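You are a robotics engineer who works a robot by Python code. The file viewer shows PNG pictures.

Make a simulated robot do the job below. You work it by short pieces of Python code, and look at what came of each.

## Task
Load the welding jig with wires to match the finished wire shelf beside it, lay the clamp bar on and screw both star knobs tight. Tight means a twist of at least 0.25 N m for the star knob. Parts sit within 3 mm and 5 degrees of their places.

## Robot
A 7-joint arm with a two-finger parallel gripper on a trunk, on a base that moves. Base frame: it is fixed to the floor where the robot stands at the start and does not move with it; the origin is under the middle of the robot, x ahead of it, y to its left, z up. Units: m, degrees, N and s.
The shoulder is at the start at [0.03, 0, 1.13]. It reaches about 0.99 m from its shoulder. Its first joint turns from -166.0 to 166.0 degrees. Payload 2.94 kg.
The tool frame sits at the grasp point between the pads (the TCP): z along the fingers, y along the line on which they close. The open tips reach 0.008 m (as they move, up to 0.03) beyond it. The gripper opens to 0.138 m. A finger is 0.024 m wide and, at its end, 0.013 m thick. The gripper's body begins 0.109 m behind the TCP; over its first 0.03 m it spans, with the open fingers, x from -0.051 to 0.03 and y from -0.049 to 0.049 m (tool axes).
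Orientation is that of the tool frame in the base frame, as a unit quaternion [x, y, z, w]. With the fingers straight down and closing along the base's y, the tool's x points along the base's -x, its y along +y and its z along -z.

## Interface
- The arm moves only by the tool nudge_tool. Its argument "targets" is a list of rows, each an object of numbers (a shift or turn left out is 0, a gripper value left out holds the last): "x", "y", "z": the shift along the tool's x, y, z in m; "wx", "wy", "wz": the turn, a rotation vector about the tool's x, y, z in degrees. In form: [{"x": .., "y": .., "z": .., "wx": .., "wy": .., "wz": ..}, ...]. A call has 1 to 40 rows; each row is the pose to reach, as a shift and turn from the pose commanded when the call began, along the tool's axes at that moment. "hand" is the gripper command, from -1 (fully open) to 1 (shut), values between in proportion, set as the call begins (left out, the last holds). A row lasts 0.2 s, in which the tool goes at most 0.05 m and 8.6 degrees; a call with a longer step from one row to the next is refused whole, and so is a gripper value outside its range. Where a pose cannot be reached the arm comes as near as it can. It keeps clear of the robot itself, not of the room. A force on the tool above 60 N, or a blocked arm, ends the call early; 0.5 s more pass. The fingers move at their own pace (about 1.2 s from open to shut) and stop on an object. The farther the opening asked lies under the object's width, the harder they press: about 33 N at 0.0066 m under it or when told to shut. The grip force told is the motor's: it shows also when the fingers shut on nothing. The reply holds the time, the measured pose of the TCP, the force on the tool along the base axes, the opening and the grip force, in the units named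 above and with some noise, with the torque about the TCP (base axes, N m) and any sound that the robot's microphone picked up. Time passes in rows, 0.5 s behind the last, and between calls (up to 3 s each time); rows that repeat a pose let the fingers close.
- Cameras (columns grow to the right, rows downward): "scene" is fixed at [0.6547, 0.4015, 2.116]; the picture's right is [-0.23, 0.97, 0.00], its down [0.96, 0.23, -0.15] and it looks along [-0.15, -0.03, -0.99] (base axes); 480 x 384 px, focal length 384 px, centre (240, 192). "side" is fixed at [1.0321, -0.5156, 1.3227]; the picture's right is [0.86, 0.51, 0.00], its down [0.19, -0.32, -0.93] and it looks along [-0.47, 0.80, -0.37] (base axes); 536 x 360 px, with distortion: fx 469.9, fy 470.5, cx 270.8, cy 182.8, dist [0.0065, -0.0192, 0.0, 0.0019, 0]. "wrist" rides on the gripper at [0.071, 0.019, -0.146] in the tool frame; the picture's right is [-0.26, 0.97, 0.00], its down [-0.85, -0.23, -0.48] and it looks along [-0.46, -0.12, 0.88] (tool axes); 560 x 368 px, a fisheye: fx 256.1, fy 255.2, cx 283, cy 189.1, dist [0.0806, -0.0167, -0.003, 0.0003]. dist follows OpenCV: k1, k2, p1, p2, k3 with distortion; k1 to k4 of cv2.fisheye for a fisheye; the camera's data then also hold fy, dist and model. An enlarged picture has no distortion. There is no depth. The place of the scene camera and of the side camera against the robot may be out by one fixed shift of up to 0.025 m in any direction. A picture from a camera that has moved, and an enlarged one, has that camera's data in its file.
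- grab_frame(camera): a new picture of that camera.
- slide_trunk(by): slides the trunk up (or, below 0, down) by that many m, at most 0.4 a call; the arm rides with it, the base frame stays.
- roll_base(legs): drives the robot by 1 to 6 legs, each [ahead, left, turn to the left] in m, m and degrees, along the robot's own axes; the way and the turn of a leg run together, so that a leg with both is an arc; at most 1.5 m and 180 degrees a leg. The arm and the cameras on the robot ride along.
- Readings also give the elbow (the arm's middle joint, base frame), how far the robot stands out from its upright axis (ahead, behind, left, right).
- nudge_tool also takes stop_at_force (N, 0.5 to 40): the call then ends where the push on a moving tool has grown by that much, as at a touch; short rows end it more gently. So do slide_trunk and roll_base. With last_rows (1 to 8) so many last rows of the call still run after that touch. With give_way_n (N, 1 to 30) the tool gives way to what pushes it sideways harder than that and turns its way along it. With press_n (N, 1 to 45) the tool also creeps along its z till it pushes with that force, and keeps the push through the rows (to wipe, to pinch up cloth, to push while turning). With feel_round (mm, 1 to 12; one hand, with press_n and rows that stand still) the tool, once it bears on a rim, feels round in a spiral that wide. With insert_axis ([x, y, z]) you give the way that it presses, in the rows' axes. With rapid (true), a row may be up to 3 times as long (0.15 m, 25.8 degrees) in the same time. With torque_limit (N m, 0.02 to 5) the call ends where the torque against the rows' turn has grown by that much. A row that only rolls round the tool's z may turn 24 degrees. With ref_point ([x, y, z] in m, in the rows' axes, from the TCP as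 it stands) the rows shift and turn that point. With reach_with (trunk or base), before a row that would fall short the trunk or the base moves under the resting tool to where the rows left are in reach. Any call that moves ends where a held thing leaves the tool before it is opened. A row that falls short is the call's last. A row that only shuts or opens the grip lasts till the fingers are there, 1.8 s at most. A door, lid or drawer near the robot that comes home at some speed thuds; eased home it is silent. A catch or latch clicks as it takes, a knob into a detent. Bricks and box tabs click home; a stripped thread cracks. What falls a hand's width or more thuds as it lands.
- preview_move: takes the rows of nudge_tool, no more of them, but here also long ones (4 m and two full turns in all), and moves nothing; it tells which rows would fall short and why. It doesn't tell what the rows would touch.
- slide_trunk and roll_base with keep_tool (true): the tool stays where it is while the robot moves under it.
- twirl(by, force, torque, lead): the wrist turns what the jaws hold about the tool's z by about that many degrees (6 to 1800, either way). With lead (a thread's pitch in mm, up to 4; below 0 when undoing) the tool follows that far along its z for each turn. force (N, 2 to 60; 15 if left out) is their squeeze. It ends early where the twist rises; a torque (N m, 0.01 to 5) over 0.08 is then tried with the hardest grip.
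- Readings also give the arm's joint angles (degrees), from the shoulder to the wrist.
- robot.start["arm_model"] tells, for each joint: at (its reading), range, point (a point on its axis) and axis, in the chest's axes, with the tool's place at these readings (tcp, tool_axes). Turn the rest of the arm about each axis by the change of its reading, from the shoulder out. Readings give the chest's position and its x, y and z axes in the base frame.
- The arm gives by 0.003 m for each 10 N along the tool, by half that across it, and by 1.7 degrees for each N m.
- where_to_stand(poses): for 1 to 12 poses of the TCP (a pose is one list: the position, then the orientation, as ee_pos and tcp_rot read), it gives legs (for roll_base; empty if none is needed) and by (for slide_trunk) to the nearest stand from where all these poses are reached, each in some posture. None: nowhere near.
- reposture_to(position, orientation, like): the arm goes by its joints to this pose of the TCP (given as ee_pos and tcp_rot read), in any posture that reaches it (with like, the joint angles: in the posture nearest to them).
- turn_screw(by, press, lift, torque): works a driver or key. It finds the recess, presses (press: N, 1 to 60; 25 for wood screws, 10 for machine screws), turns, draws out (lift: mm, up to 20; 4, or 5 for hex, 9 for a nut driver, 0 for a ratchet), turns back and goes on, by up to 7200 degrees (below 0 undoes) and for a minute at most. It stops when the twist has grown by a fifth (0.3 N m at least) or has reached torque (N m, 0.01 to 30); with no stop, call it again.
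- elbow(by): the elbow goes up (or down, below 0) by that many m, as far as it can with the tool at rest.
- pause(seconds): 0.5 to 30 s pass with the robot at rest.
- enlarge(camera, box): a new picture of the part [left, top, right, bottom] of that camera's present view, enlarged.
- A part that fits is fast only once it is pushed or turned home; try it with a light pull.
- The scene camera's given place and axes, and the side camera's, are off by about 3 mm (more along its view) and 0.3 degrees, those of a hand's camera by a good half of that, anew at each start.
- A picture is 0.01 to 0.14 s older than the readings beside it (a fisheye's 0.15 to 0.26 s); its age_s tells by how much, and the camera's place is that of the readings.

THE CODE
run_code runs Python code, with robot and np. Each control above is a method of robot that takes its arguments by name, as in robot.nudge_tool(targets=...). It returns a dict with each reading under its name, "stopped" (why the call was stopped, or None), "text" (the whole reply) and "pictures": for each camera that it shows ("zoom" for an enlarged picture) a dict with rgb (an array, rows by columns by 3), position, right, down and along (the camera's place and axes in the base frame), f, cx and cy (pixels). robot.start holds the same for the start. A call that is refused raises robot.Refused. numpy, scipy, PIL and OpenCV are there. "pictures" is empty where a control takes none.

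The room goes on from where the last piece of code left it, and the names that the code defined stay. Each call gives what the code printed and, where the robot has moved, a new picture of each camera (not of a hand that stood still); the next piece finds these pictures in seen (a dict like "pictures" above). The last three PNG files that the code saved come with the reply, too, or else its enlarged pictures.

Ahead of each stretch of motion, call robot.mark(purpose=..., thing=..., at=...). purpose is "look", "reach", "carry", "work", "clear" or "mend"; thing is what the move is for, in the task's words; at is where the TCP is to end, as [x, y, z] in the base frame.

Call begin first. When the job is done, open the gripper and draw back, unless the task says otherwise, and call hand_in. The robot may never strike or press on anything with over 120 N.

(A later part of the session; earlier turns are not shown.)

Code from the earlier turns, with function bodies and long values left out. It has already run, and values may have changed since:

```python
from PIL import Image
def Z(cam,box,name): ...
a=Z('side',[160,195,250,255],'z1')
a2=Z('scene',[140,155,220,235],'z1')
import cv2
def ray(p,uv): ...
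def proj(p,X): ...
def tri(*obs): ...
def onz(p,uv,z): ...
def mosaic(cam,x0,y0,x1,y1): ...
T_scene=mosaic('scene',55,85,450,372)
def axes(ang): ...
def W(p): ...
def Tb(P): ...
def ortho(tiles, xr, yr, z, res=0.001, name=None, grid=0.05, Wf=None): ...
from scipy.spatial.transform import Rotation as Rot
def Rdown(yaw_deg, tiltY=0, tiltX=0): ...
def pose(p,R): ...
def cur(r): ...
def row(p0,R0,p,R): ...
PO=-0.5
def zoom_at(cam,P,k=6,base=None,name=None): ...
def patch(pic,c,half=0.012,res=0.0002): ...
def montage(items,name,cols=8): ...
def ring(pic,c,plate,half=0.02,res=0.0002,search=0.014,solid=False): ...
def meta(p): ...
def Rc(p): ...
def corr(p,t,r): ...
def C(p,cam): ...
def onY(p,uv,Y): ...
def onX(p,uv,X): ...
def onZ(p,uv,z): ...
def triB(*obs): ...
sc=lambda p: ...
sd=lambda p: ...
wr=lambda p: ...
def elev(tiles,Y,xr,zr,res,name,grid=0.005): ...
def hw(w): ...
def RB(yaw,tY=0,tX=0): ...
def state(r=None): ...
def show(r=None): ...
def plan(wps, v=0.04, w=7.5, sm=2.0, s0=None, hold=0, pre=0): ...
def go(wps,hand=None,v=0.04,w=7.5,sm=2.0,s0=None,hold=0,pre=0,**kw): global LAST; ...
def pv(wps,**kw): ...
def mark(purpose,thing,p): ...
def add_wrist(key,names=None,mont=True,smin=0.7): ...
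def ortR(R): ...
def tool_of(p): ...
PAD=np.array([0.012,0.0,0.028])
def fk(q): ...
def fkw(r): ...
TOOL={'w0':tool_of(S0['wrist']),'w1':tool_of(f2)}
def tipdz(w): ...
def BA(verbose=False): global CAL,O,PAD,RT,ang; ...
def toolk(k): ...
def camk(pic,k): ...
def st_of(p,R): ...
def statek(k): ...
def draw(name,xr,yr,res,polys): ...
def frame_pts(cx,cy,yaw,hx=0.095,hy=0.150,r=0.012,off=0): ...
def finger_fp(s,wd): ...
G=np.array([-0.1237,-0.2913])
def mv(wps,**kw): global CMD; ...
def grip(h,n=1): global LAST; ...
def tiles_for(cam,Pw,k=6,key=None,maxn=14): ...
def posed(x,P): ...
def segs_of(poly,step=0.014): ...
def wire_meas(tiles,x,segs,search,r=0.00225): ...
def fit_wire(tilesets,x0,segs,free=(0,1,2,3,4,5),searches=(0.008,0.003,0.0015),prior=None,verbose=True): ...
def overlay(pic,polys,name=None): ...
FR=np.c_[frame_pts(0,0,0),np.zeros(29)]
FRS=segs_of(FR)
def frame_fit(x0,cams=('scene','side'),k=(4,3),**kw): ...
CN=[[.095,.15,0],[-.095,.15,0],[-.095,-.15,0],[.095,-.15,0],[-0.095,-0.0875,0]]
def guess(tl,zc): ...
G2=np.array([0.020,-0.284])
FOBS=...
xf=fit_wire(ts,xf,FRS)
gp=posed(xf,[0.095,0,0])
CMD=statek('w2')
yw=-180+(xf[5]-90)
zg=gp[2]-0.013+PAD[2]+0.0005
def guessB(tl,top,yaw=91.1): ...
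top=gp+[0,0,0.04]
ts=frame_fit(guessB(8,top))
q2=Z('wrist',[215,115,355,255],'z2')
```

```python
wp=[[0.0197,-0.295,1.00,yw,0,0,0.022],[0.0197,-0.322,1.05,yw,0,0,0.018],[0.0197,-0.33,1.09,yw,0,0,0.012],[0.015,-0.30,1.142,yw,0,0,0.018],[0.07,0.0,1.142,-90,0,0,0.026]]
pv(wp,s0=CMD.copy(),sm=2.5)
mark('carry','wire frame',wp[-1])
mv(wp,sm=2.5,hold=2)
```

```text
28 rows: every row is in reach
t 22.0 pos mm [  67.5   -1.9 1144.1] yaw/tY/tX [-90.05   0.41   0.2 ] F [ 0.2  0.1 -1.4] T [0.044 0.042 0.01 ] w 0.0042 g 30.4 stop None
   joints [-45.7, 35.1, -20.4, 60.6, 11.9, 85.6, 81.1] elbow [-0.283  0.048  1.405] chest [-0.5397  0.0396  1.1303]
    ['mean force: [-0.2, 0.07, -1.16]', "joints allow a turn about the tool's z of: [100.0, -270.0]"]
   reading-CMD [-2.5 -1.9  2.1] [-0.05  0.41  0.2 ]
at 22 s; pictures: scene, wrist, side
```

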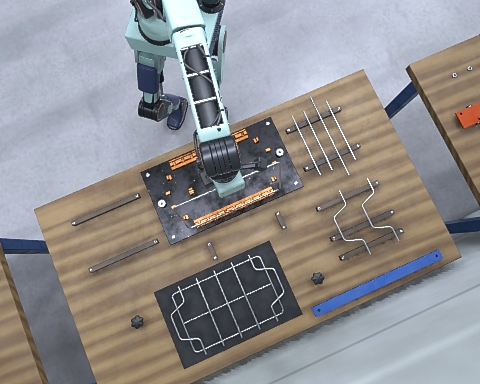

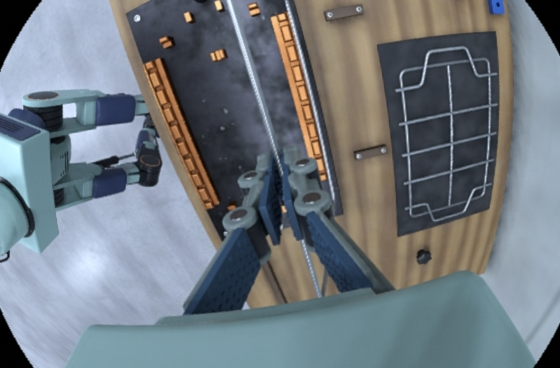

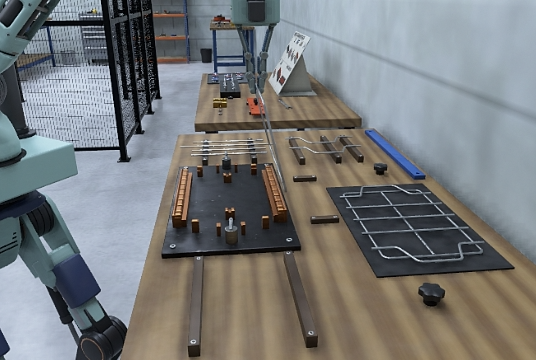

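```python
def Rof(x): return Rot.from_euler('yxz',[x[4],x[3],x[5]],degrees=True).as_matrix()
def posed(x,P): return np.array(P)@Rof(x).T+np.array(x[:3])
def guessB(tl,top,yaw=180):
    x=np.array([0,0,0,0,-tl,yaw],float); x[:3]=np.array(top)-Rof(x)@[0.095,0,0]; return x
def newkey(k,mont=False):
    TOOL[k]=tool_of(robot.grab_frame(camera='wrist')['pictures']['wrist']); add_wrist(k,mont=mont)
newkey('w3'); BA(); print(statek('w3'),CMD)
x0=guessB(78,[0.069,0,1.127])
Pw=W(posed(x0,[(a_+b_)/2 for a_,b_ in FRS]))
ts=[tiles_for('scene',Pw,k=4),tiles_for('side',Pw,k=3),tiles_for('wrist',Pw,k=4,key='w3')]
for tl in(74,76,78,80):
    xg=fit_wire(ts,guessB(tl,[0.069,0,1.127]),FRS)
q1=Z('side',[215,60,335,220],'z1'); q2=Z('wrist',[200,0,380,200],'z2')
```

```text
w3 P-1-1 [ 1.4  -1.81] 0.67
w3 P-1+1 [-0.11 -0.81] 0.85
w3 P+1-1 [ 6.52 -0.65] 0.43
w3 F0 [5.83 2.42] 0.34
w3 F2 [  3.99 -17.62] 0.25
w3 S2 [ 2.22 -0.17] 0.92
w3 S3 [ 2.14 -0.56] 0.93
cost 18.410304078804238 O [0.456 0.292 0.   ] +- [0.8055 0.6996] ang 36.96572895012632 +- 0.10685549047077467 zP [0.1099 0.215  0.8768] +- 1.485723178540794
scene [ 0.1659 14.5447  9.1401] [ 0.0472 -0.085   0.2482]
side [14.4661 12.0208 -4.186 ] [0.0491 0.0868 0.123 ]
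wrist [ 1.0997 -0.2408  1.0867] [-0.1286 -0.0347  0.0875]
w0 [ 2.0635 -0.1415 -0.1335] [ 0.103  -0.0063 -0.0658]
w1 [-1.1465 -0.9034  0.0009] [-0.015   0.0477 -0.0091]
w2 [-0.3164  1.2682  0.9911] [-0.0056  0.2263  0.1427]
w3 [-0.6926 -0.2339 -0.7931] [-0.0225  0.0466 -0.2049]
shift [ 14.3753   1.647  -10.2033] pad [12.1962  0.1026 28.5058] +- [0.1135 0.1256 1.4023] open tip 6.577087737349721
[('side', 'w0(-1, 1)', array([-0.38,  0.2 ])), ('scene', 'w1(1, -1)', array([1.91, 0.6 ]))]
[  0.0675  -0.0012   1.143  -90.2141   0.5      0.3212] [  0.07    0.      1.142 -90.      0.      0.   ]
fit [  90.61   -1.51 1037.99] [ -0.06 -76.12 179.88] n [60, 60, 47] inl 104 / 144 med 0.24
fit [  90.61   -1.5  1037.95] [ -0.04 -76.11 179.88] n [60, 60, 47] inl 104 / 144 med 0.24
fit [  90.61   -1.51 1037.9 ] [ -0.05 -76.1  179.88] n [60, 60, 47] inl 100 / 144 med 0.22
fit [  88.87   -2.15 1042.09] [ -1.07 -77.38 179.26] n [60, 60, 46] inl 63 / 145 med 0.73
z1 (357, 536, 3) {'position': array([ 1.0321, -0.5156,  1.3227]), 'right': array([0.8591, 0.5118, 0.    ]), 'down': array([ 0.1913, -0.3211, -0.9275]), 'along': array([-0.4747,  0.7969, -0.3737]), 'f': 1050.5, 'cx': 258.7, 'cy': 274.0, 'age_s': 0.068}
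z2 (560, 560, 3) {'position': array([0.483 , 0.3984, 1.2902]), 'right': array([0.9292, 0.3696, 0.0075]), 'down': array([ 0.3231, -0.8215,  0.4697]), 'along': array([ 0.1798, -0.4341, -0.8828]), 'f': 585.5, 'cx': 258.5, 'cy': 533.8, 'age_s': 0.242}
at 22 s; pictures: z1.png, z2.png
```

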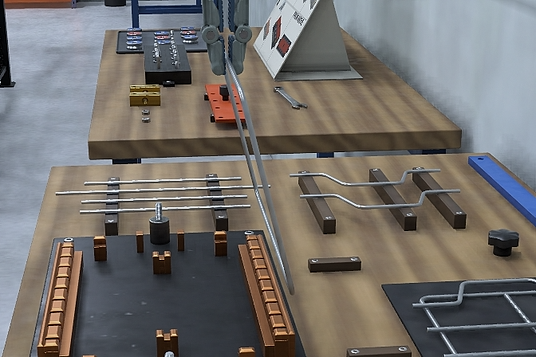

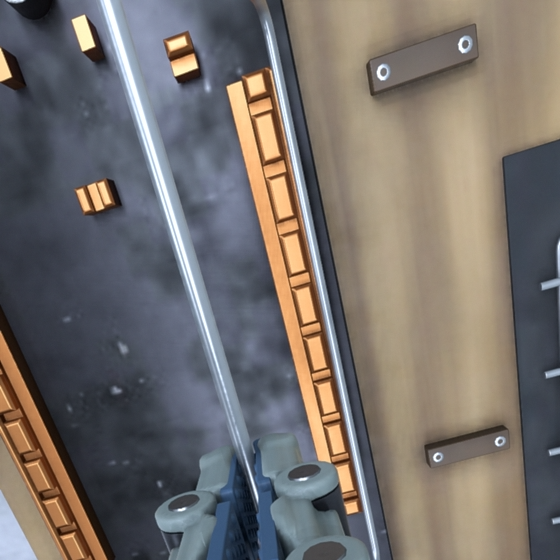

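```python
xg=fit_wire(ts,guessB(76,[0.068,-0.0015,1.130]),FRS)
top,bot=posed(xg,[[0.095,0,0],[-0.095,0,0]]); print(top,bot)
CMD=statek('w3'); d=np.array([0.093,0,0.908])-bot
tg=[*(CMD[:3]+d),CMD[3]+(180-xg[5]),CMD[4],CMD[5]]
mark('carry','wire frame',tg)
mv([tg],v=0.012,hold=1)
x0=xg.copy(); x0[:3]+=d
def frame_tiles(x0,key=None):
    Pw=W(posed(x0,[(a_+b_)/2 for a_,b_ in FRS]))
    return [tiles_for('scene',Pw,k=5),tiles_for('side',Pw,k=4)]+([tiles_for('wrist',Pw,k=4,key=key)] if key else [])
ts=frame_tiles(x0)
xg=fit_wire(ts,x0,FRS); top,bot=posed(xg,[[0.095,0,0],[-0.095,0,0]]); print(top,bot)
q1=zoom_at('side',W([0.09,-0.13,0.91]),name='z1'); q2=Z('wrist',[250,0,380,130],'z2')
_=overlay(sd(q1),[(posed(xg,FR),(255,0,0))],'z1')
```

```text
fit [  90.62   -1.5  1037.93] [ -0.05 -76.11 179.89] n [60, 60, 47] inl 104 / 145 med 0.23
[ 0.0678 -0.0015  1.1301] [ 0.1134 -0.0015  0.9457]
t 23.6 pos mm [  46.2   -1.2 1103.3] yaw/tY/tX [-90.2    0.41   0.2 ] F [ 0.4 -0.3 -1.2] T [0.004 0.022 0.01 ] w 0.0042 g 30.9 stop None
   joints [-47.3, 31.7, -20.4, 72.7, 11.1, 77.1, 80.5] elbow [-0.3    0.051  1.419] chest [-0.5399  0.0395  1.1303]
    ["joints allow a turn about the tool's z of: [100.0, -270.0]"]
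   reading-CMD [-0.9 -1.5 -2. ] [-0.1  -0.09 -0.12]
fit [ 69.84  -1.26 999.63] [ -0.46 -76.41 179.74] n [60, 60] inl 91 / 110 med 0.07
[ 0.0475 -0.0019  1.092 ] [ 0.0922 -0.0006  0.9073]
z2 (560, 560, 3) {'position': array([0.4656, 0.3878, 1.2517]), 'right': array([0.9299, 0.3678, 0.0058]), 'down': array([ 0.3222, -0.8219,  0.4698]), 'along': array([ 0.1775, -0.435 , -0.8828]), 'f': 827.9, 'cx': 149.6, 'cy': 754.8, 'age_s': 0.249}
at 24 s; pictures: scene, wrist, side, z2.png, z1.png
```

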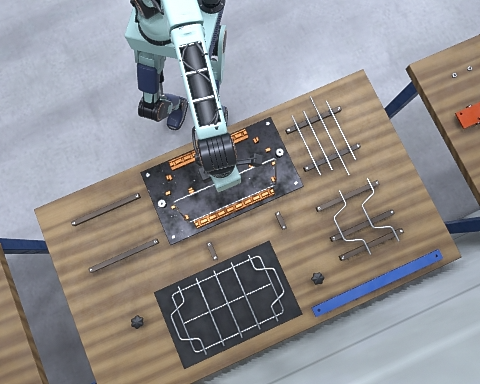

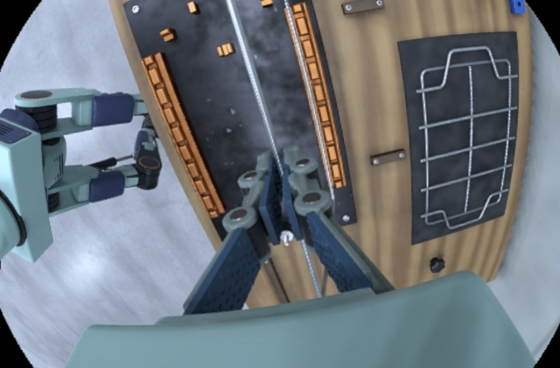

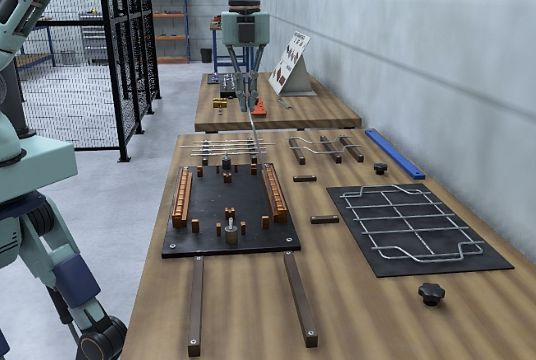

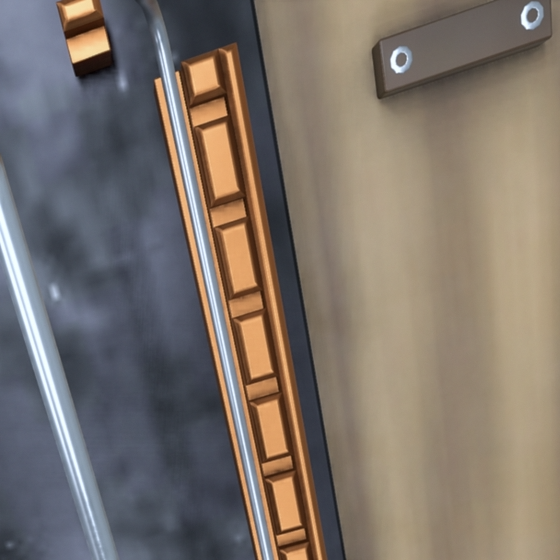

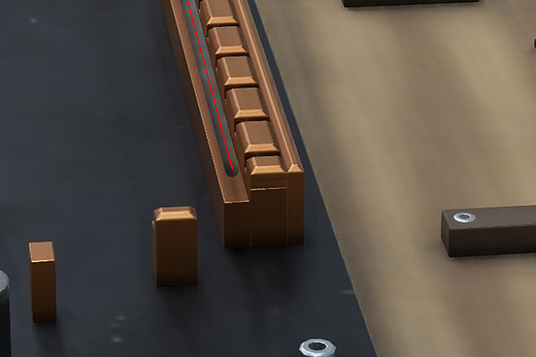

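```python
off=CMD[:3]-top; print(off)
piv=np.array([0.0952,0.0,0.8931])
def arcp(th,R=0.1893): return piv+R*np.array([-np.cos(np.radians(th)),0,np.sin(np.radians(th))])
ori=[CMD[3]+0.2,CMD[4],CMD[5]]
off[1]=CMD[1]-(-0.0013)
wp=[[*(arcp(76.4,0.1975)+off),*ori,0.008],[*(arcp(76.4,0.1890)+off),*ori,0.005]]
for th in np.arange(73,29,-3.6): wp.append([*(arcp(th)+off),*ori,0.012])
mark('carry','wire frame',wp[-1])
mv(wp,sm=1.5,hold=1)
x0=guessB(th,arcp(th))
newkey('w4'); 
ts=frame_tiles(x0)
xg=fit_wire(ts,x0,FRS); top,bot=posed(xg,[[0.095,0,0],[-0.095,0,0]]); print(top,bot,CMD[:3]-top)
q1=zoom_at('side',W([0.07,-0.13,0.91]),name='z1'); q2=Z('wrist',[250,0,420,170],'z2')
```

```text
[-0.0004  0.0022  0.0134]
t 27.5 pos mm [ -71.     1.9 1001.5] yaw/tY/tX [-89.69   0.46   0.36] F [ 0.46  0.28 -0.6 ] T [-0.002 -0.036  0.04 ] w 0.0042 g 31.1 stop None
   joints [-52.6, 19.6, -22.2, 109.2, 9.6, 52.5, 78.4] elbow [-0.366  0.05   1.459] chest [-0.54    0.0396  1.1303]
    ["joints allow a turn about the tool's z of: [140.0, -310.0]"]
   reading-CMD [-1.6  0.3  0.9] [ 0.22 -0.04  0.04]
w4 P-1-1 [-0.76  3.36] 0.88
w4 P+1-1 [-1.43  3.35] 0.83
w4 F0 [-1.48  3.46] 0.88
w4 S2 [-2.05  2.82] 0.91
w4 S3 [-1.81  2.91] 0.91
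fit [ 11.92   0.24 942.49] [  0.39 -30.59 180.32] n [60, 60] inl 103 / 115 med 0.15
[-0.0699  0.0001  0.9908] [0.0937 0.0004 0.8942] [0.0004 0.0015 0.0097]
z2 (560, 560, 3) {'position': array([0.37  , 0.3174, 1.148 ]), 'right': array([0.9266, 0.3759, 0.0071]), 'down': array([ 0.3288, -0.8195,  0.4695]), 'along': array([ 0.1823, -0.4327, -0.8829]), 'f': 632.0, 'cx': 108.4, 'cy': 607.3, 'age_s': 0.236}
at 28 s; pictures: scene, wrist, side, z1.png, z2.png
```

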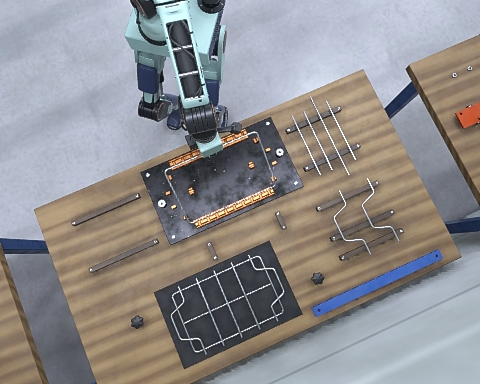

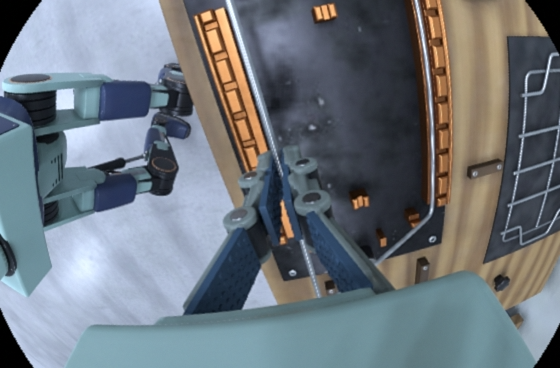

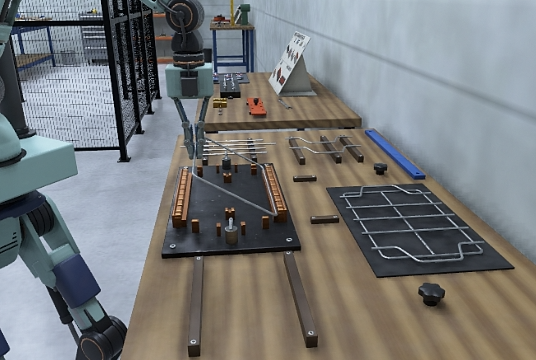

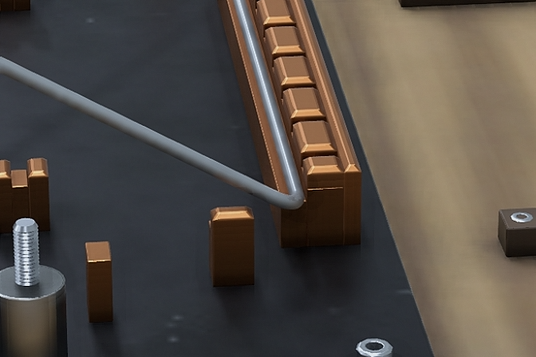

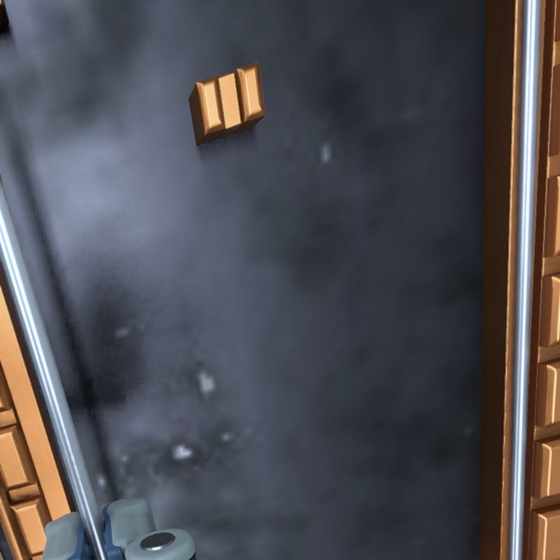

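```python
BA(); print(statek('w4'),CMD)
ts=frame_tiles(xg,key='w4')
xg=fit_wire(ts,xg,FRS); top,bot=posed(xg,[[0.095,0,0],[-0.095,0,0]]); print(top,bot,statek('w4')[:3]-top)
print(np.round(posed(xg,CN[:4])*1000,1))
_=elev([sd(a)],-0.134,(-0.125,-0.045),(0.87,0.92),0.0001,'o2')
_=elev([sd(q1)],-0.134,(0.045,0.125),(0.87,0.92),0.0001,'o3')
```

```text
cost 20.560113068065718 O [0.4555 0.2923 0.    ] +- [0.7022 0.6381] ang 36.9836771959069 +- 0.10332626471920273 zP [0.11   0.2151 0.8766] +- 1.4626682099666735
scene [ 0.8524 14.3817  9.1978] [ 0.0575 -0.0961  0.2321]
side [14.5467 11.9523 -3.8188] [0.0453 0.069  0.1197]
wrist [ 1.0787 -0.198   1.0505] [-0.1179 -0.0268  0.0733]
w0 [ 1.6841  0.1118 -0.2238] [ 0.0941 -0.0073 -0.0628]
w1 [-1.5381 -0.642  -0.1669] [-0.0087  0.0502 -0.0071]
w2 [-0.6999  1.6143  0.7844] [-0.0165  0.2379  0.1446]
w3 [-0.9271 -0.0813 -1.0381] [ 0.001   0.0834 -0.2079]
w4 [ 1.3904 -1.0165  0.7101] [-0.0053 -0.039   0.028 ]
shift [ 14.159    2.1297 -10.2554] pad [12.1975  0.1038 28.5174] +- [0.1134 0.1253 1.4017] open tip 6.617759984593595
[('side', 'w0(-1, 1)', array([-0.38,  0.2 ])), ('scene', 'w1(1, -1)', array([1.9, 0.6]))]
[ -0.0696  -0.0004   1.0023 -89.6128   0.56     0.3117] [ -0.0695   0.0016   1.0006 -89.9024   0.5      0.3212]
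fit [ 11.88   0.23 942.24] [  0.38 -30.65 180.35] n [60, 60, 46] inl 131 / 159 med 0.16
[-0.0699  0.0001  0.9907] [0.0936 0.0004 0.8938] [ 0.0002 -0.0005  0.0117]
[[ -68.9 -149.9  991.7]
 [  94.5 -149.6  894.8]
 [  92.7  150.4  892.8]
 [ -70.8  150.   989.7]]
at 28 s; pictures: o2.png, o3.png
```

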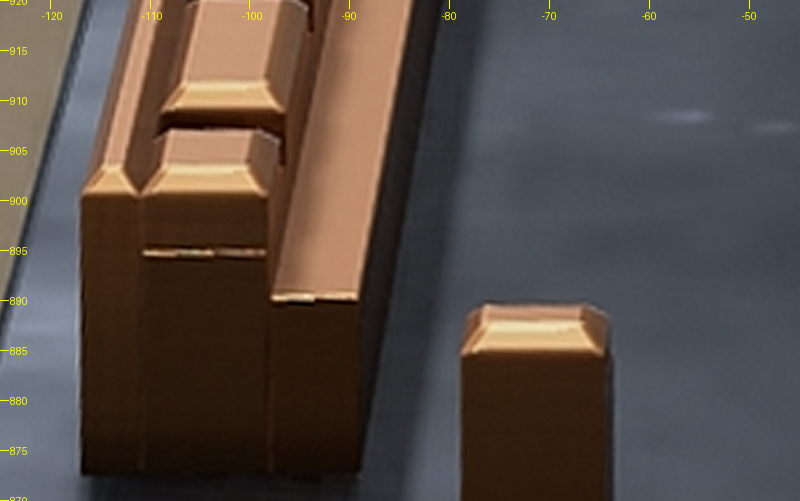

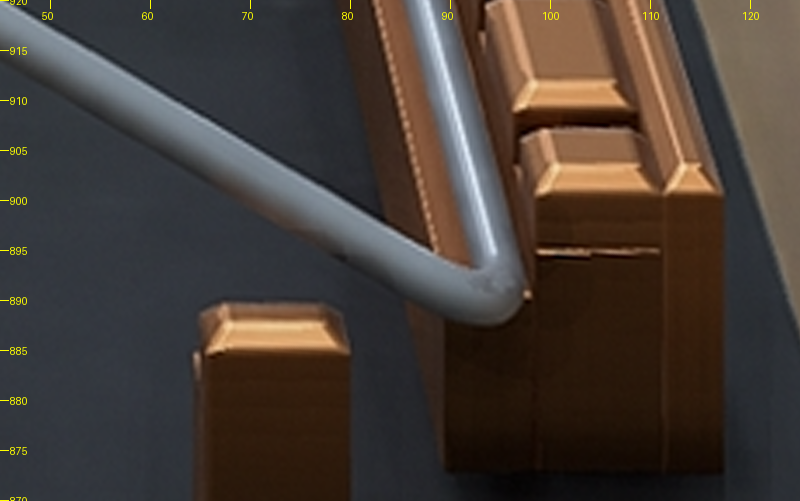

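```python
CMD=statek('w4'); off=CMD[:3]-top
piv=np.array([0.0950,0.0,0.8927]); ori=[CMD[3]-0.35,0.3,CMD[5]+0.2]
wp=[[*(arcp(th,0.190)+off),*ori,0.010] for th in np.linspace(27,8.9,7)]
wp[-1][6]=0.006
mark('carry','wire frame',wp[-1])
mv(wp,sm=1.5,hold=1,stop_at_force=12) if False else mv(wp,sm=1.5,hold=1)
x0=guessB(8.9,arcp(8.9,0.19))
ts=frame_tiles(x0)
xg=fit_wire(ts,x0,FRS); print(np.round(posed(xg,CN[:4])*1000,1))
q1=zoom_at('side',W([-0.095,0,0.91]),name='z1'); q2=Z('wrist',[200,60,360,220],'z2')
```

```text
t 29.8 pos mm [-92.3   0.7 932.6] yaw/tY/tX [-90.22   0.1    0.31] F [ 0.2  0.6 -0.6] T [-0.024 -0.032  0.03 ] w 0.0042 g 30.3 stop None
   joints [-50.8, 23.9, -20.2, 116.8, 12.9, 41.3, 75.7] elbow [-0.341  0.054  1.447] chest [-0.5399  0.0392  1.1303]
    ["joints allow a turn about the tool's z of: [140.0, -310.0]"]
   reading-CMD [ 0.2  1.1 -1.2] [-0.25 -0.2  -0.2 ]
fit [  1.93   0.29 908.11] [ -0.09  -8.81 179.86] n [60, 60] inl 101 / 116 med 0.15
[[ -92.3 -149.5  922.4]
 [  95.4 -149.9  893.3]
 [  96.2  150.1  893.8]
 [ -91.6  150.5  922.9]]
z2 (560, 560, 3) {'position': array([0.3556, 0.3047, 1.0796]), 'right': array([ 0.9303,  0.3668, -0.0003]), 'down': array([ 0.3239, -0.8213,  0.4697]), 'along': array([ 0.1721, -0.4371, -0.8828]), 'f': 813.0, 'cx': 290.9, 'cy': 456.1, 'age_s': 0.247}
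at 30 s; pictures: scene, wrist, side, z1.png, z2.png
```

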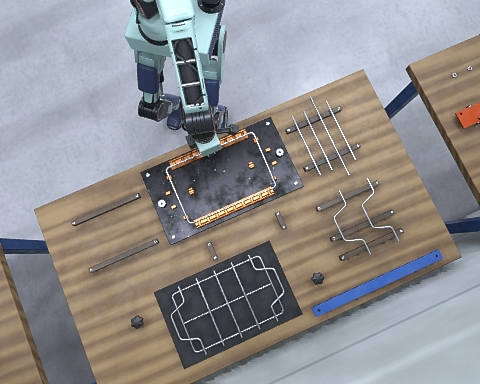

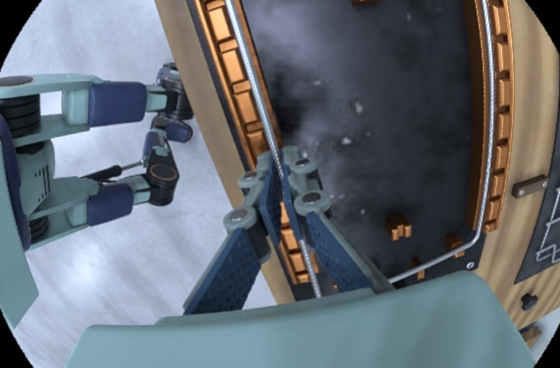

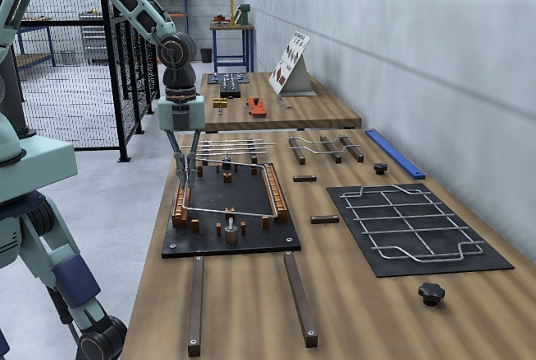

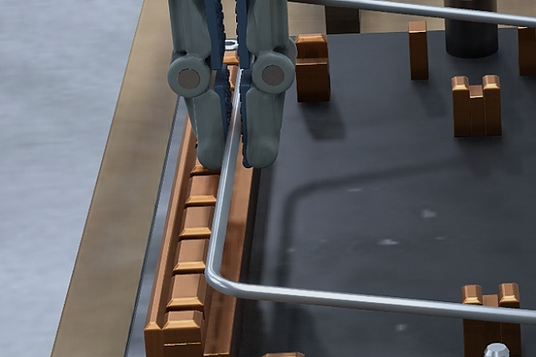

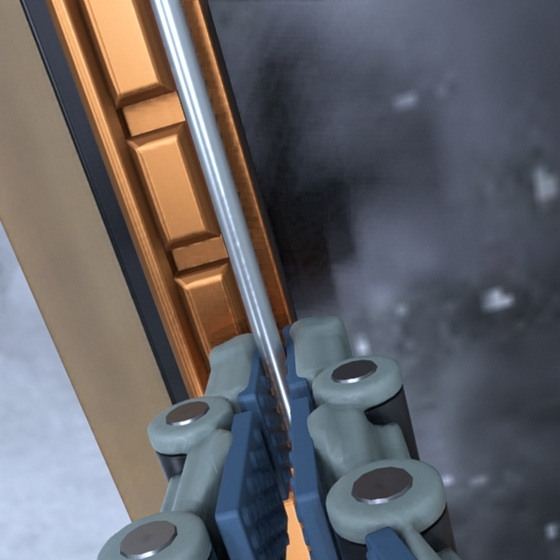

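```python
mark('clear','wire frame',CMD)
grip(hw(0.020),n=2)
x0=np.array([0,0,0.8925,0,0,180.])
ts=frame_tiles(x0)
xg=fit_wire(ts,x0,FRS); print(np.round(posed(xg,CN[:4])*1000,1))
q1=Z('side',[160,195,250,255],'z1'); q2=Z('side',[215,190,305,250],'z2'); q3=Z('side',[178,148,278,208],'z3')
```

```text
t 30.6 pos mm [-92.3   0.4 932.6] yaw/tY/tX [-90.22   0.16   0.46] F [-0.38  0.16 -0.1 ] T [ 0.036 -0.052  0.03 ] w 0.0201 g 0.0 stop None
   joints [-50.8, 23.9, -20.2, 116.8, 12.9, 41.3, 75.6] elbow [-0.341  0.054  1.447] chest [-0.5397  0.0392  1.1303]
    ['mean force: [-0.19, -0.26, -0.24]', "joints allow a turn about the tool's z of: [140.0, -310.0]"]
fit [  0.57  -0.53 893.91] [ -0.    -0.18 179.89] n [60, 60] inl 102 / 116 med 0.17
[[ -94.7 -150.3  894.2]
 [  95.3 -150.7  893.6]
 [  95.8  149.3  893.6]
 [ -94.2  149.7  894.2]]
z1 (357, 536, 3) {'position': array([ 1.0321, -0.5156,  1.3227]), 'right': array([0.8591, 0.5118, 0.    ]), 'down': array([ 0.1913, -0.3211, -0.9275]), 'along': array([-0.4747,  0.7969, -0.3737]), 'f': 2794.6, 'cx': 659.8, 'cy': -72.3, 'age_s': 0.11}
z2 (357, 536, 3) {'position': array([ 1.0321, -0.5156,  1.3227]), 'right': array([0.8591, 0.5118, 0.    ]), 'down': array([ 0.1913, -0.3211, -0.9275]), 'along': array([-0.4747,  0.7969, -0.3737]), 'f': 2798.4, 'cx': 332.3, 'cy': -42.8, 'age_s': 0.11}
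z3 (357, 536, 3) {'position': array([ 1.0321, -0.5156,  1.3227]), 'right': array([0.8591, 0.5118, 0.    ]), 'down': array([ 0.1913, -0.3211, -0.9275]), 'along': array([-0.4747,  0.7969, -0.3737]), 'f': 2516.6, 'cx': 497.5, 'cy': 204.2, 'age_s': 0.11}
at 31 s; pictures: scene, wrist, side, z1.png, z2.png, z3.png
```

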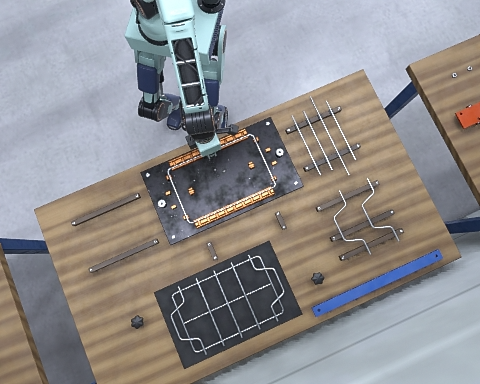

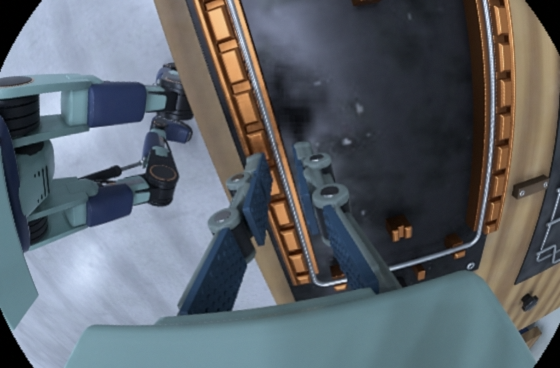

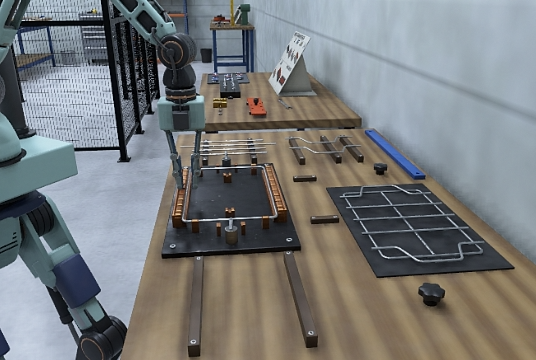

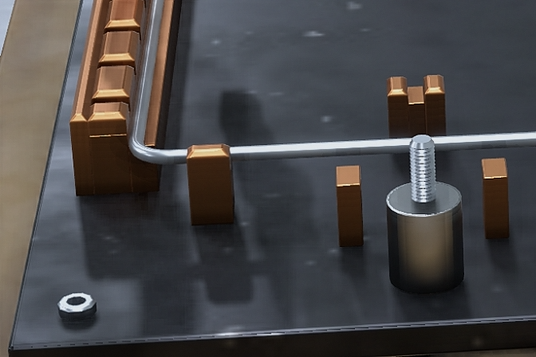

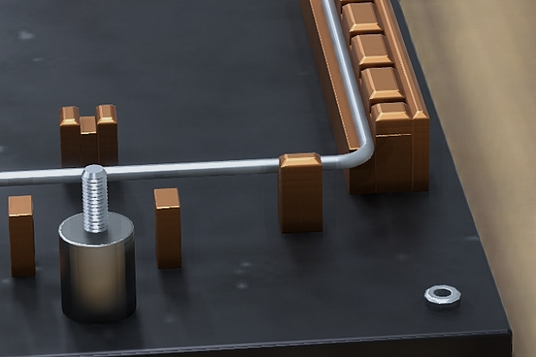

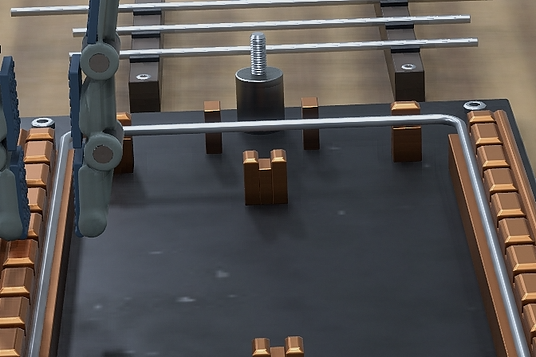

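```python
Image.fromarray(np.hstack([cv2.resize(a['rgb'][90:210,60:180],(600,600),interpolation=cv2.INTER_CUBIC),cv2.resize(a2['rgb'][10:130,150:270],(600,600),interpolation=cv2.INTER_CUBIC)])).save('o1.png')
newkey('w5'); BA()
ts=frame_tiles(x0,key='w5')
xg=fit_wire(ts,xg,FRS); print(np.round(posed(xg,CN[:4])*1000,1))
xg2=fit_wire([ts[0],ts[2]],xg,FRS); xg2=fit_wire([ts[1],ts[2]],xg,FRS)
pb=camk(robot.grab_frame(camera='wrist')['pictures']['wrist'],'w5')
u1=zoom_at('wrist',W([0.08,-0.14,0.893]),k=7,base=pb,name='o2'); u2=zoom_at('wrist',W([-0.085,-0.14,0.893]),k=7,base=pb,name='o3')
```

```text
w5 P+1-1 [0.29 0.48] 0.75
w5 S3 [-0.26  0.61] 0.9
cost 20.803333511535133 O [0.4556 0.2923 0.    ] +- [0.6533 0.6028] ang 36.98178342856393 +- 0.10209285876163003 zP [0.11   0.2151 0.8765] +- 1.4523939588989498
scene [ 0.8593 14.4545  9.2317] [ 0.0571 -0.0965  0.2343]
side [14.59   12.0062 -3.8225] [0.0451 0.0704 0.1223]
wrist [ 1.0576 -0.161   1.0646] [-0.1067 -0.0224  0.0875]
w0 [ 1.7368  0.1507 -0.2478] [ 0.0778 -0.0135 -0.0551]
w1 [-1.4807 -0.6284 -0.2111] [-0.0069  0.054   0.0004]
w2 [-0.6271  1.6256  0.7434] [-0.0147  0.2519  0.1534]
w3 [-0.9145 -0.1023 -1.0771] [-0.0029  0.0803 -0.1992]
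w4 [ 1.449  -1.0117  0.6543] [-0.0194 -0.0367  0.0408]
w5 [-0.2545 -0.0476  0.2042] [ 0.0701 -0.0209 -0.0642]
shift [ 14.2142   2.1415 -10.301 ] pad [12.1954  0.1038 28.5188] +- [0.1133 0.1252 1.4016] open tip 6.623637011990306
[('side', 'w0(-1, 1)', array([-0.38,  0.2 ])), ('scene', 'w1(1, -1)', array([1.9, 0.6]))]
fit [  0.57  -0.53 893.96] [ -0.02  -0.05 179.85] n [60, 60, 54] inl 150 / 168 med 0.16
[[ -94.8 -150.3  894. ]
 [  95.2 -150.8  893.8]
 [  96.   149.2  893.9]
 [ -94.   149.7  894.1]]
fit [  0.73  -0.2  894.45] [ -0.04  -0.39 179.82] n [60, 54] inl 94 / 108 med 0.14
fit [  0.49  -0.22 893.81] [  0.01   0.13 179.82] n [60, 54] inl 106 / 112 med 0.11
at 31 s; pictures: o1.png, o2.png, o3.png
```

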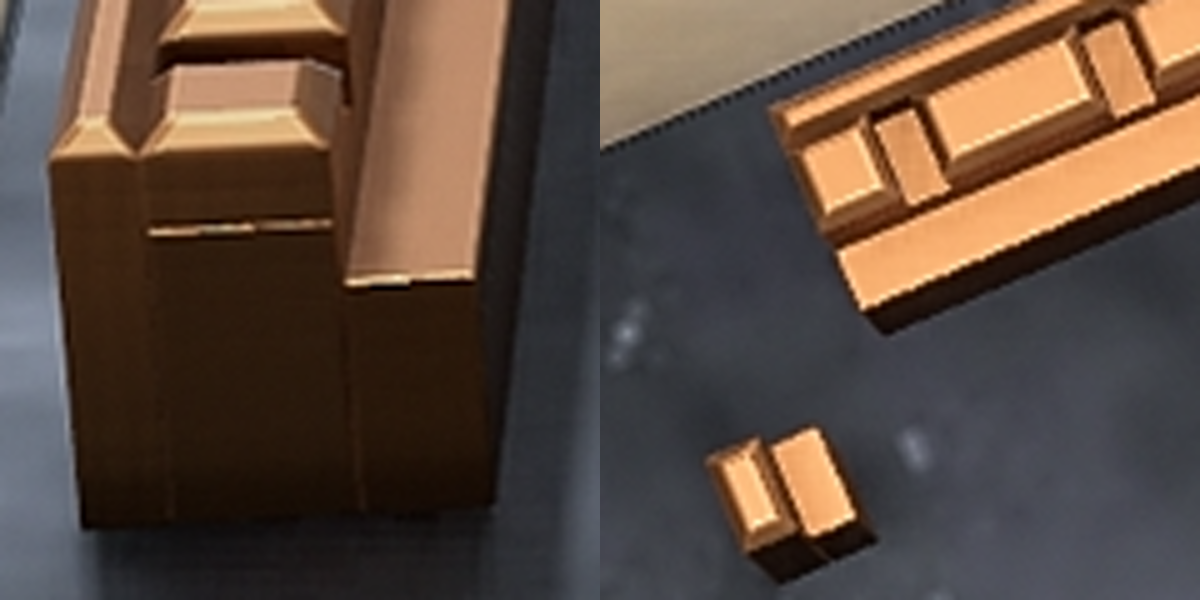

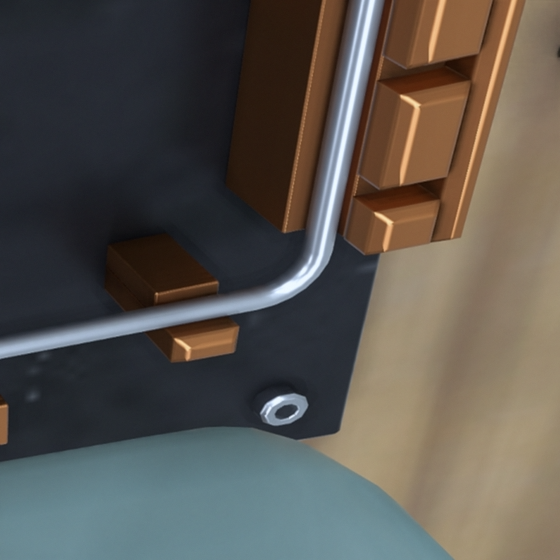

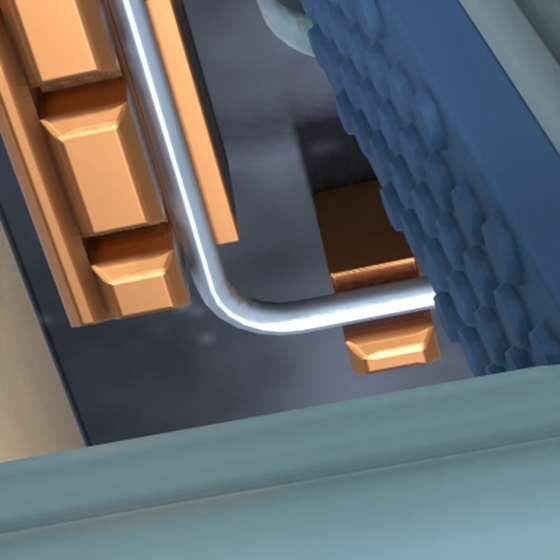

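```python
print(triB((sd(a),(154.4,144.6)),(sc(a2),(203.2,72.2))))
TS=[sc(t) for t in T_scene]
def straight(L): return np.array([[-L/2,0,0],[L/2,0,0.]])
SP=straight(0.293); CW=straight(0.220)
tside=tiles_for('side',W([[x,y,0.884] for x in(-0.1,-0.05,0,0.05,0.1) for y in(0.3,0.42)]),k=6)
WP={}
for n,y,m in[('c1',0.297,CW),('c2',0.339,CW),('sp',0.381,SP),('c3',0.423,CW)]:
    WP[n]=fit_wire([TS,tside],[0.010,y,0.8836,0,0,0],segs_of(m),free=(1,2,5),searches=(0.002,0.0015))
def ends(tiles,x,L,ax=0):
    # lengthwise end positions from the brightness step along the wire
    out=[]
    for sg in(-1,1):
        s=np.arange(-0.008,0.008,0.0001); best=None
        for t in tiles:
            uv=proj(t,W(posed(x,[[sg*(L/2-0.008),0,0],[sg*(L/2+0.008),0,0]]))); h,w=t['rgb'].shape[:2]
            mg=min(uv[:,0].min(),w-uv[:,0].max(),uv[:,1].min(),h-uv[:,1].max())
            if best is None or mg>best[0]: best=(mg,t)
        t=best[1]; P=np.array([[sg*(L/2+i),o,0] for o in(-0.001,0,0.001) for i in s])
        uv=proj(t,W(posed(x,P))).reshape(3,-1,2).astype(np.float32)
        pr=cv2.remap(t['rgb'].astype(np.float32),uv[...,0]+PO,uv[...,1]+PO,cv2.INTER_LINEAR).mean(0)
        from scipy.ndimage import gaussian_filter1d as gf
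        g=-gf(pr[:,2],3,order=1); out.append(sg*(L/2+s[g.argmax()]))
    return np.array(out)
for n in WP:
    e=ends(TS,WP[n],0.293 if n=='sp' else 0.22); print(n,e*1000,(e[1]-e[0])*1000); WP[n][0]+=e.mean()
print(WP)
CMD=statek('w5')
g=WP['sp']; ZG=0.8836-0.005+0.029
wp=[[CMD[0],CMD[1]+0.005,0.965,CMD[3],0,0,0.025],[g[0],g[1],0.968,0],[g[0],g[1],0.928,0,0,0,0.02]]
mark('reach','spine wire',[g[0],g[1],ZG])
mv(wp,hand=hw(0.020),hold=1)
newkey('w6',True); BA(); print(statek('w6'),CMD)
q2=Z('wrist',[215,115,355,255],'z2')
```

```text
(array([ -89.0938, -134.295 ,  890.5359]), [0.3, 0.3])
fit [ 10.   296.79 883.87] [0.   0.   0.01] n [14, 15] inl 26 / 28 med 0.13
fit [ 10.   338.91 883.74] [0.   0.   0.08] n [15, 15] inl 28 / 30 med 0.09
fit [ 10.   380.89 883.73] [0.   0.   0.02] n [20, 17] inl 35 / 36 med 0.06
fit [ 10.   423.01 883.59] [0.   0.   0.06] n [14, 15] inl 27 / 29 med 0.05
c1 [-110.4  109.9] 220.2999999999999
c2 [-110.2  109.9] 220.0999999999999
sp [-146.9  146.4] 293.2999999999999
c3 [-110.3  109.8] 220.0999999999999
{'c1': array([0.0098, 0.2968, 0.8839, 0.    , 0.    , 0.0062]), 'c2': array([0.0099, 0.3389, 0.8837, 0.    , 0.    , 0.0774]), 'sp': array([0.0097, 0.3809, 0.8837, 0.    , 0.    , 0.0226]), 'c3': array([0.0097, 0.423 , 0.8836, 0.    , 0.    , 0.0599])}
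t 34.7 pos mm [  7.9 380.1 927.3] yaw/tY/tX [-0.    0.18 -0.18] F [ 0.32 -0.24  0.  ] T [ 0.05 -0.05 -0.02] w 0.0201 g 0.1 stop None
   joints [-69.6, 52.4, 3.4, 63.8, -3.3, 64.0, 36.2] elbow [-0.259  0.188  1.321] chest [-0.5409  0.0403  1.129 ]
    ["joints allow a turn about the tool's z of: [160.0, -230.0]"]
   reading-CMD [-1.8 -0.8 -0.7] [-0.    0.18 -0.18]
w6 P-1+1 [-1.74  0.37] 0.88
w6 P+1+1 [-2.39  0.05] 0.82
w6 W0 [-2.06 -0.9 ] 0.93
w6 W1 [-2.32 -0.4 ] 0.9
w6 W2 [-1.93 -0.78] 0.94
w6 W3 [-2.   -0.19] 0.88
cost 22.33228250275384 O [0.4552 0.292  0.    ] +- [0.5293 0.5234] ang 37.049029770209444 +- 0.08156120488499283 zP [0.11   0.215  0.8765] +- 1.4354756906125175
scene [ 1.2953 14.5556  9.7458] [ 0.0836 -0.1277  0.1689]
side [15.3132 12.081  -3.5559] [0.0473 0.0056 0.1   ]
wrist [ 1.0774 -0.1028  1.0788] [-0.1002 -0.0225  0.0364]
w0 [ 1.7946 -0.1051 -0.341 ] [ 0.098  -0.023  -0.0327]
w1 [-1.4814 -0.8044 -0.3041] [-0.0155  0.0283  0.0234]
w2 [-0.7348  1.5669  0.6713] [-0.0376  0.2479  0.1755]
w3 [-1.062  -0.2729 -1.2118] [-0.0236  0.0986 -0.1846]
w4 [ 1.2653 -1.1782  0.6351] [-0.0388 -0.0361  0.0295]
w5 [-0.3817 -0.2203  0.1965] [ 0.0559 -0.0164 -0.0856]
w6 [0.5077 0.9971 0.4221] [-0.0744  0.0118  0.0347]
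shift [ 14.4253   2.6259 -10.6404] pad [12.192   0.0931 28.433 ] +- [0.1131 0.1247 1.3998] open tip 6.630994093156504
[('side', 'w0(-1, 1)', array([-0.38,  0.2 ])), ('scene', 'w1(1, -1)', array([1.92, 0.61]))]
[ 0.0101  0.3812  0.9274  0.0795 -0.0421 -0.1644] [0.0097 0.3809 0.928  0.     0.     0.    ]
z2 (560, 560, 3) {'position': array([0.165 , 0.5736, 1.0727]), 'right': array([-0.3719,  0.9283, -0.0022]), 'down': array([0.8153, 0.3277, 0.4773]), 'along': array([ 0.4437,  0.1757, -0.8788]), 'f': 980.6, 'cx': 271.6, 'cy': 296.9, 'age_s': 0.221}
at 35 s; pictures: scene, wrist, side, m_w.png, z2.png
```

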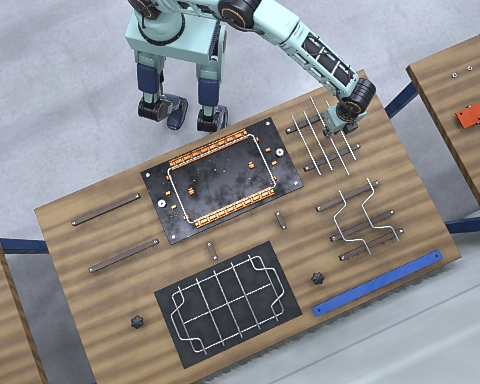

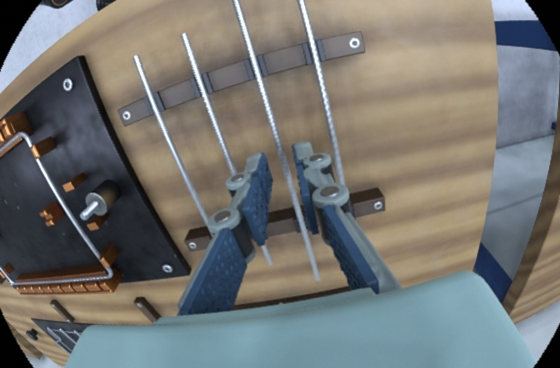

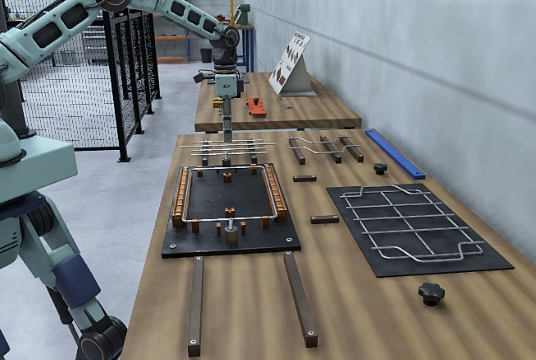

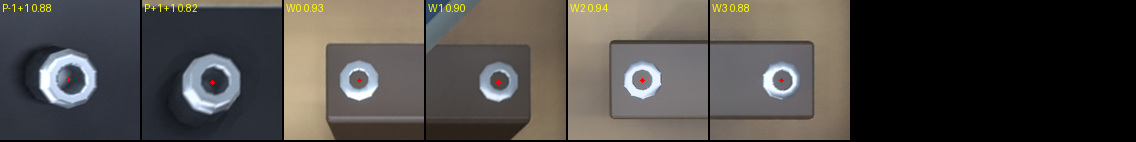

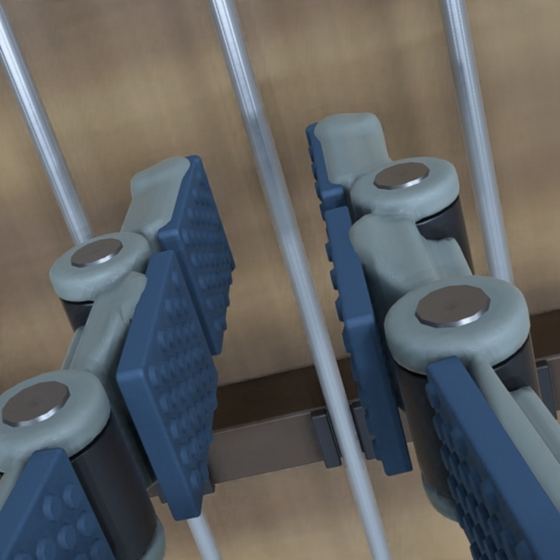

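```python
CMD=statek('w6')
mark('reach','spine wire',[g[0],g[1],ZG])
mv([[g[0],g[1],ZG,0]],v=0.012,sm=1.5)
grip(1.0)
DZ=ZG-0.8837
wp=[[g[0],g[1],0.962,0,0,0,0.025],[0,0.0,0.965,-90],[0,0,0.903+DZ,-90,0,0,0.02]]
mark('carry','spine wire',[0,0,0.8935+DZ])
mv(wp,hold=1)
def wire_tiles(x0,segs,key=None,side=True):
    Pw=W(posed(x0,[a_ for a_,b_ in segs]+[segs[-1][1]]))
    return [tiles_for('scene',Pw,k=6)]+([tiles_for('side',Pw,k=6)] if side else [])+([tiles_for('wrist',Pw,k=5,key=key)] if key else [])
newkey('w7'); BA(); print(statek('w7'),CMD)
x0=np.array([0,0,0.903,0,0,90.]); sg=segs_of(SP); ts=wire_tiles(x0,sg,'w7')
xs=fit_wire(ts,x0,sg,free=(0,2,4,5),searches=(0.004,0.002,0.0015)); print(posed(xs,SP)*1000, ends(ts[0],xs,0.293)*1000)
q1=zoom_at('scene',W([0,0.14,0.9]),name='z1'); q2=zoom_at('scene',W([0,-0.14,0.9]),name='z2')
q3=zoom_at('wrist',W([0,0.12,0.9]),k=4,name='z3')
```

```text
t 35.7 pos mm [  8.5 379.4 906.9] yaw/tY/tX [-0.07  0.18 -0.18] F [0.58 0.44 0.3 ] T [ 0.    0.   -0.02] w 0.0201 g 0.1 stop None
   joints [-69.6, 53.7, 3.4, 64.8, -3.4, 61.7, 36.2] elbow [-0.258  0.189  1.313] chest [-0.5404  0.041   1.129 ]
    ["joints allow a turn about the tool's z of: [160.0, -230.0]"]
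   reading-CMD [-1.2 -1.5 -0.7] [-0.07  0.18 -0.18]
t 36.5 pos mm [  9.  380.6 908.2] yaw/tY/tX [-0.07  0.07 -0.15] F [-0.08  0.56 -0.4 ] T [0.056 0.008 0.05 ] w 0.005 g 31.6 stop None
   joints [-69.6, 53.6, 3.4, 64.7, -3.4, 61.8, 36.2] elbow [-0.258  0.189  1.313] chest [-0.5404  0.0411  1.129 ]
    ['mean force: [-0.38, 0.51, -0.16]', "joints allow a turn about the tool's z of: [160.0, -230.0]"]
t 40.8 pos mm [ -1.6   0.8 925.1] yaw/tY/tX [-90.03   0.2   -0.15] F [-0.14  0.48 -0.9 ] T [-0.01 -0.03  0.01] w 0.005 g 31.3 stop None
   joints [-48.9, 35.8, -19.3, 97.9, 14.7, 48.7, 76.2] elbow [-0.282  0.059  1.403] chest [-0.539   0.0414  1.1293]
    ["joints allow a turn about the tool's z of: [130.0, -300.0]"]
   reading-CMD [-1.6  0.8 -1.8] [-0.03  0.2  -0.15]
w7 P+1-1 [0.16 4.57] 0.41
w7 S2 [-0.73  3.22] 0.91
w7 S3 [-0.19  3.05] 0.91
cost 23.648240764483038 O [0.4552 0.2922 0.    ] +- [0.5115 0.5006] ang 37.05231310152909 +- 0.08131494518040921 zP [0.11   0.215  0.8763] +- 1.4302027667171628
scene [ 1.5656 14.6384  9.8055] [ 0.085  -0.131   0.1659]
side [15.465  12.141  -3.4136] [0.0472 0.0025 0.0991]
wrist [ 1.035  -0.0925  1.0762] [-0.0994 -0.0125  0.0517]
w0 [ 1.8122  0.0641 -0.4265] [ 0.0837 -0.0143 -0.0196]
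w1 [-1.4674 -0.629  -0.4456] [-0.0047  0.0341  0.0343]
w2 [-0.7099  1.7463  0.5472] [-0.0216  0.2509  0.1864]
w3 [-1.0741 -0.1547 -1.3472] [-0.009   0.1108 -0.1717]
w4 [ 1.2463 -1.0016  0.5123] [-0.0416 -0.0219  0.0462]
w5 [-0.4371 -0.0685  0.0985] [ 0.0579 -0.0011 -0.0626]
w6 [0.4565 1.1918 0.2999] [-0.0827  0.0085  0.0476]
w7 [ 0.0809 -1.1665  0.8302] [-0.0042 -0.116  -0.1157]
shift [ 14.466    2.8473 -10.7288] pad [12.1902  0.0964 28.4282] +- [0.1131 0.1247 1.3997] open tip 6.6510038039960095
[('side', 'w0(-1, 1)', array([-0.39,  0.2 ])), ('scene', 'w1(1, -1)', array([1.92, 0.6 ]))]
[ -0.0016  -0.001    0.9263 -89.9621   0.1963  -0.2355] [  0.       0.       0.9269 -90.       0.       0.    ]
fit [ -1.18   0.   900.85] [ 0.   -0.16 90.01] n [20, 20, 17] inl 41 / 50 med 0.06
[[  -1.1459 -146.4994  900.4388]
 [  -1.2124  146.4994  901.2583]] [-150.9  145.5]
at 41 s; pictures: scene, wrist, side, z1.png, z2.png, z3.png
```

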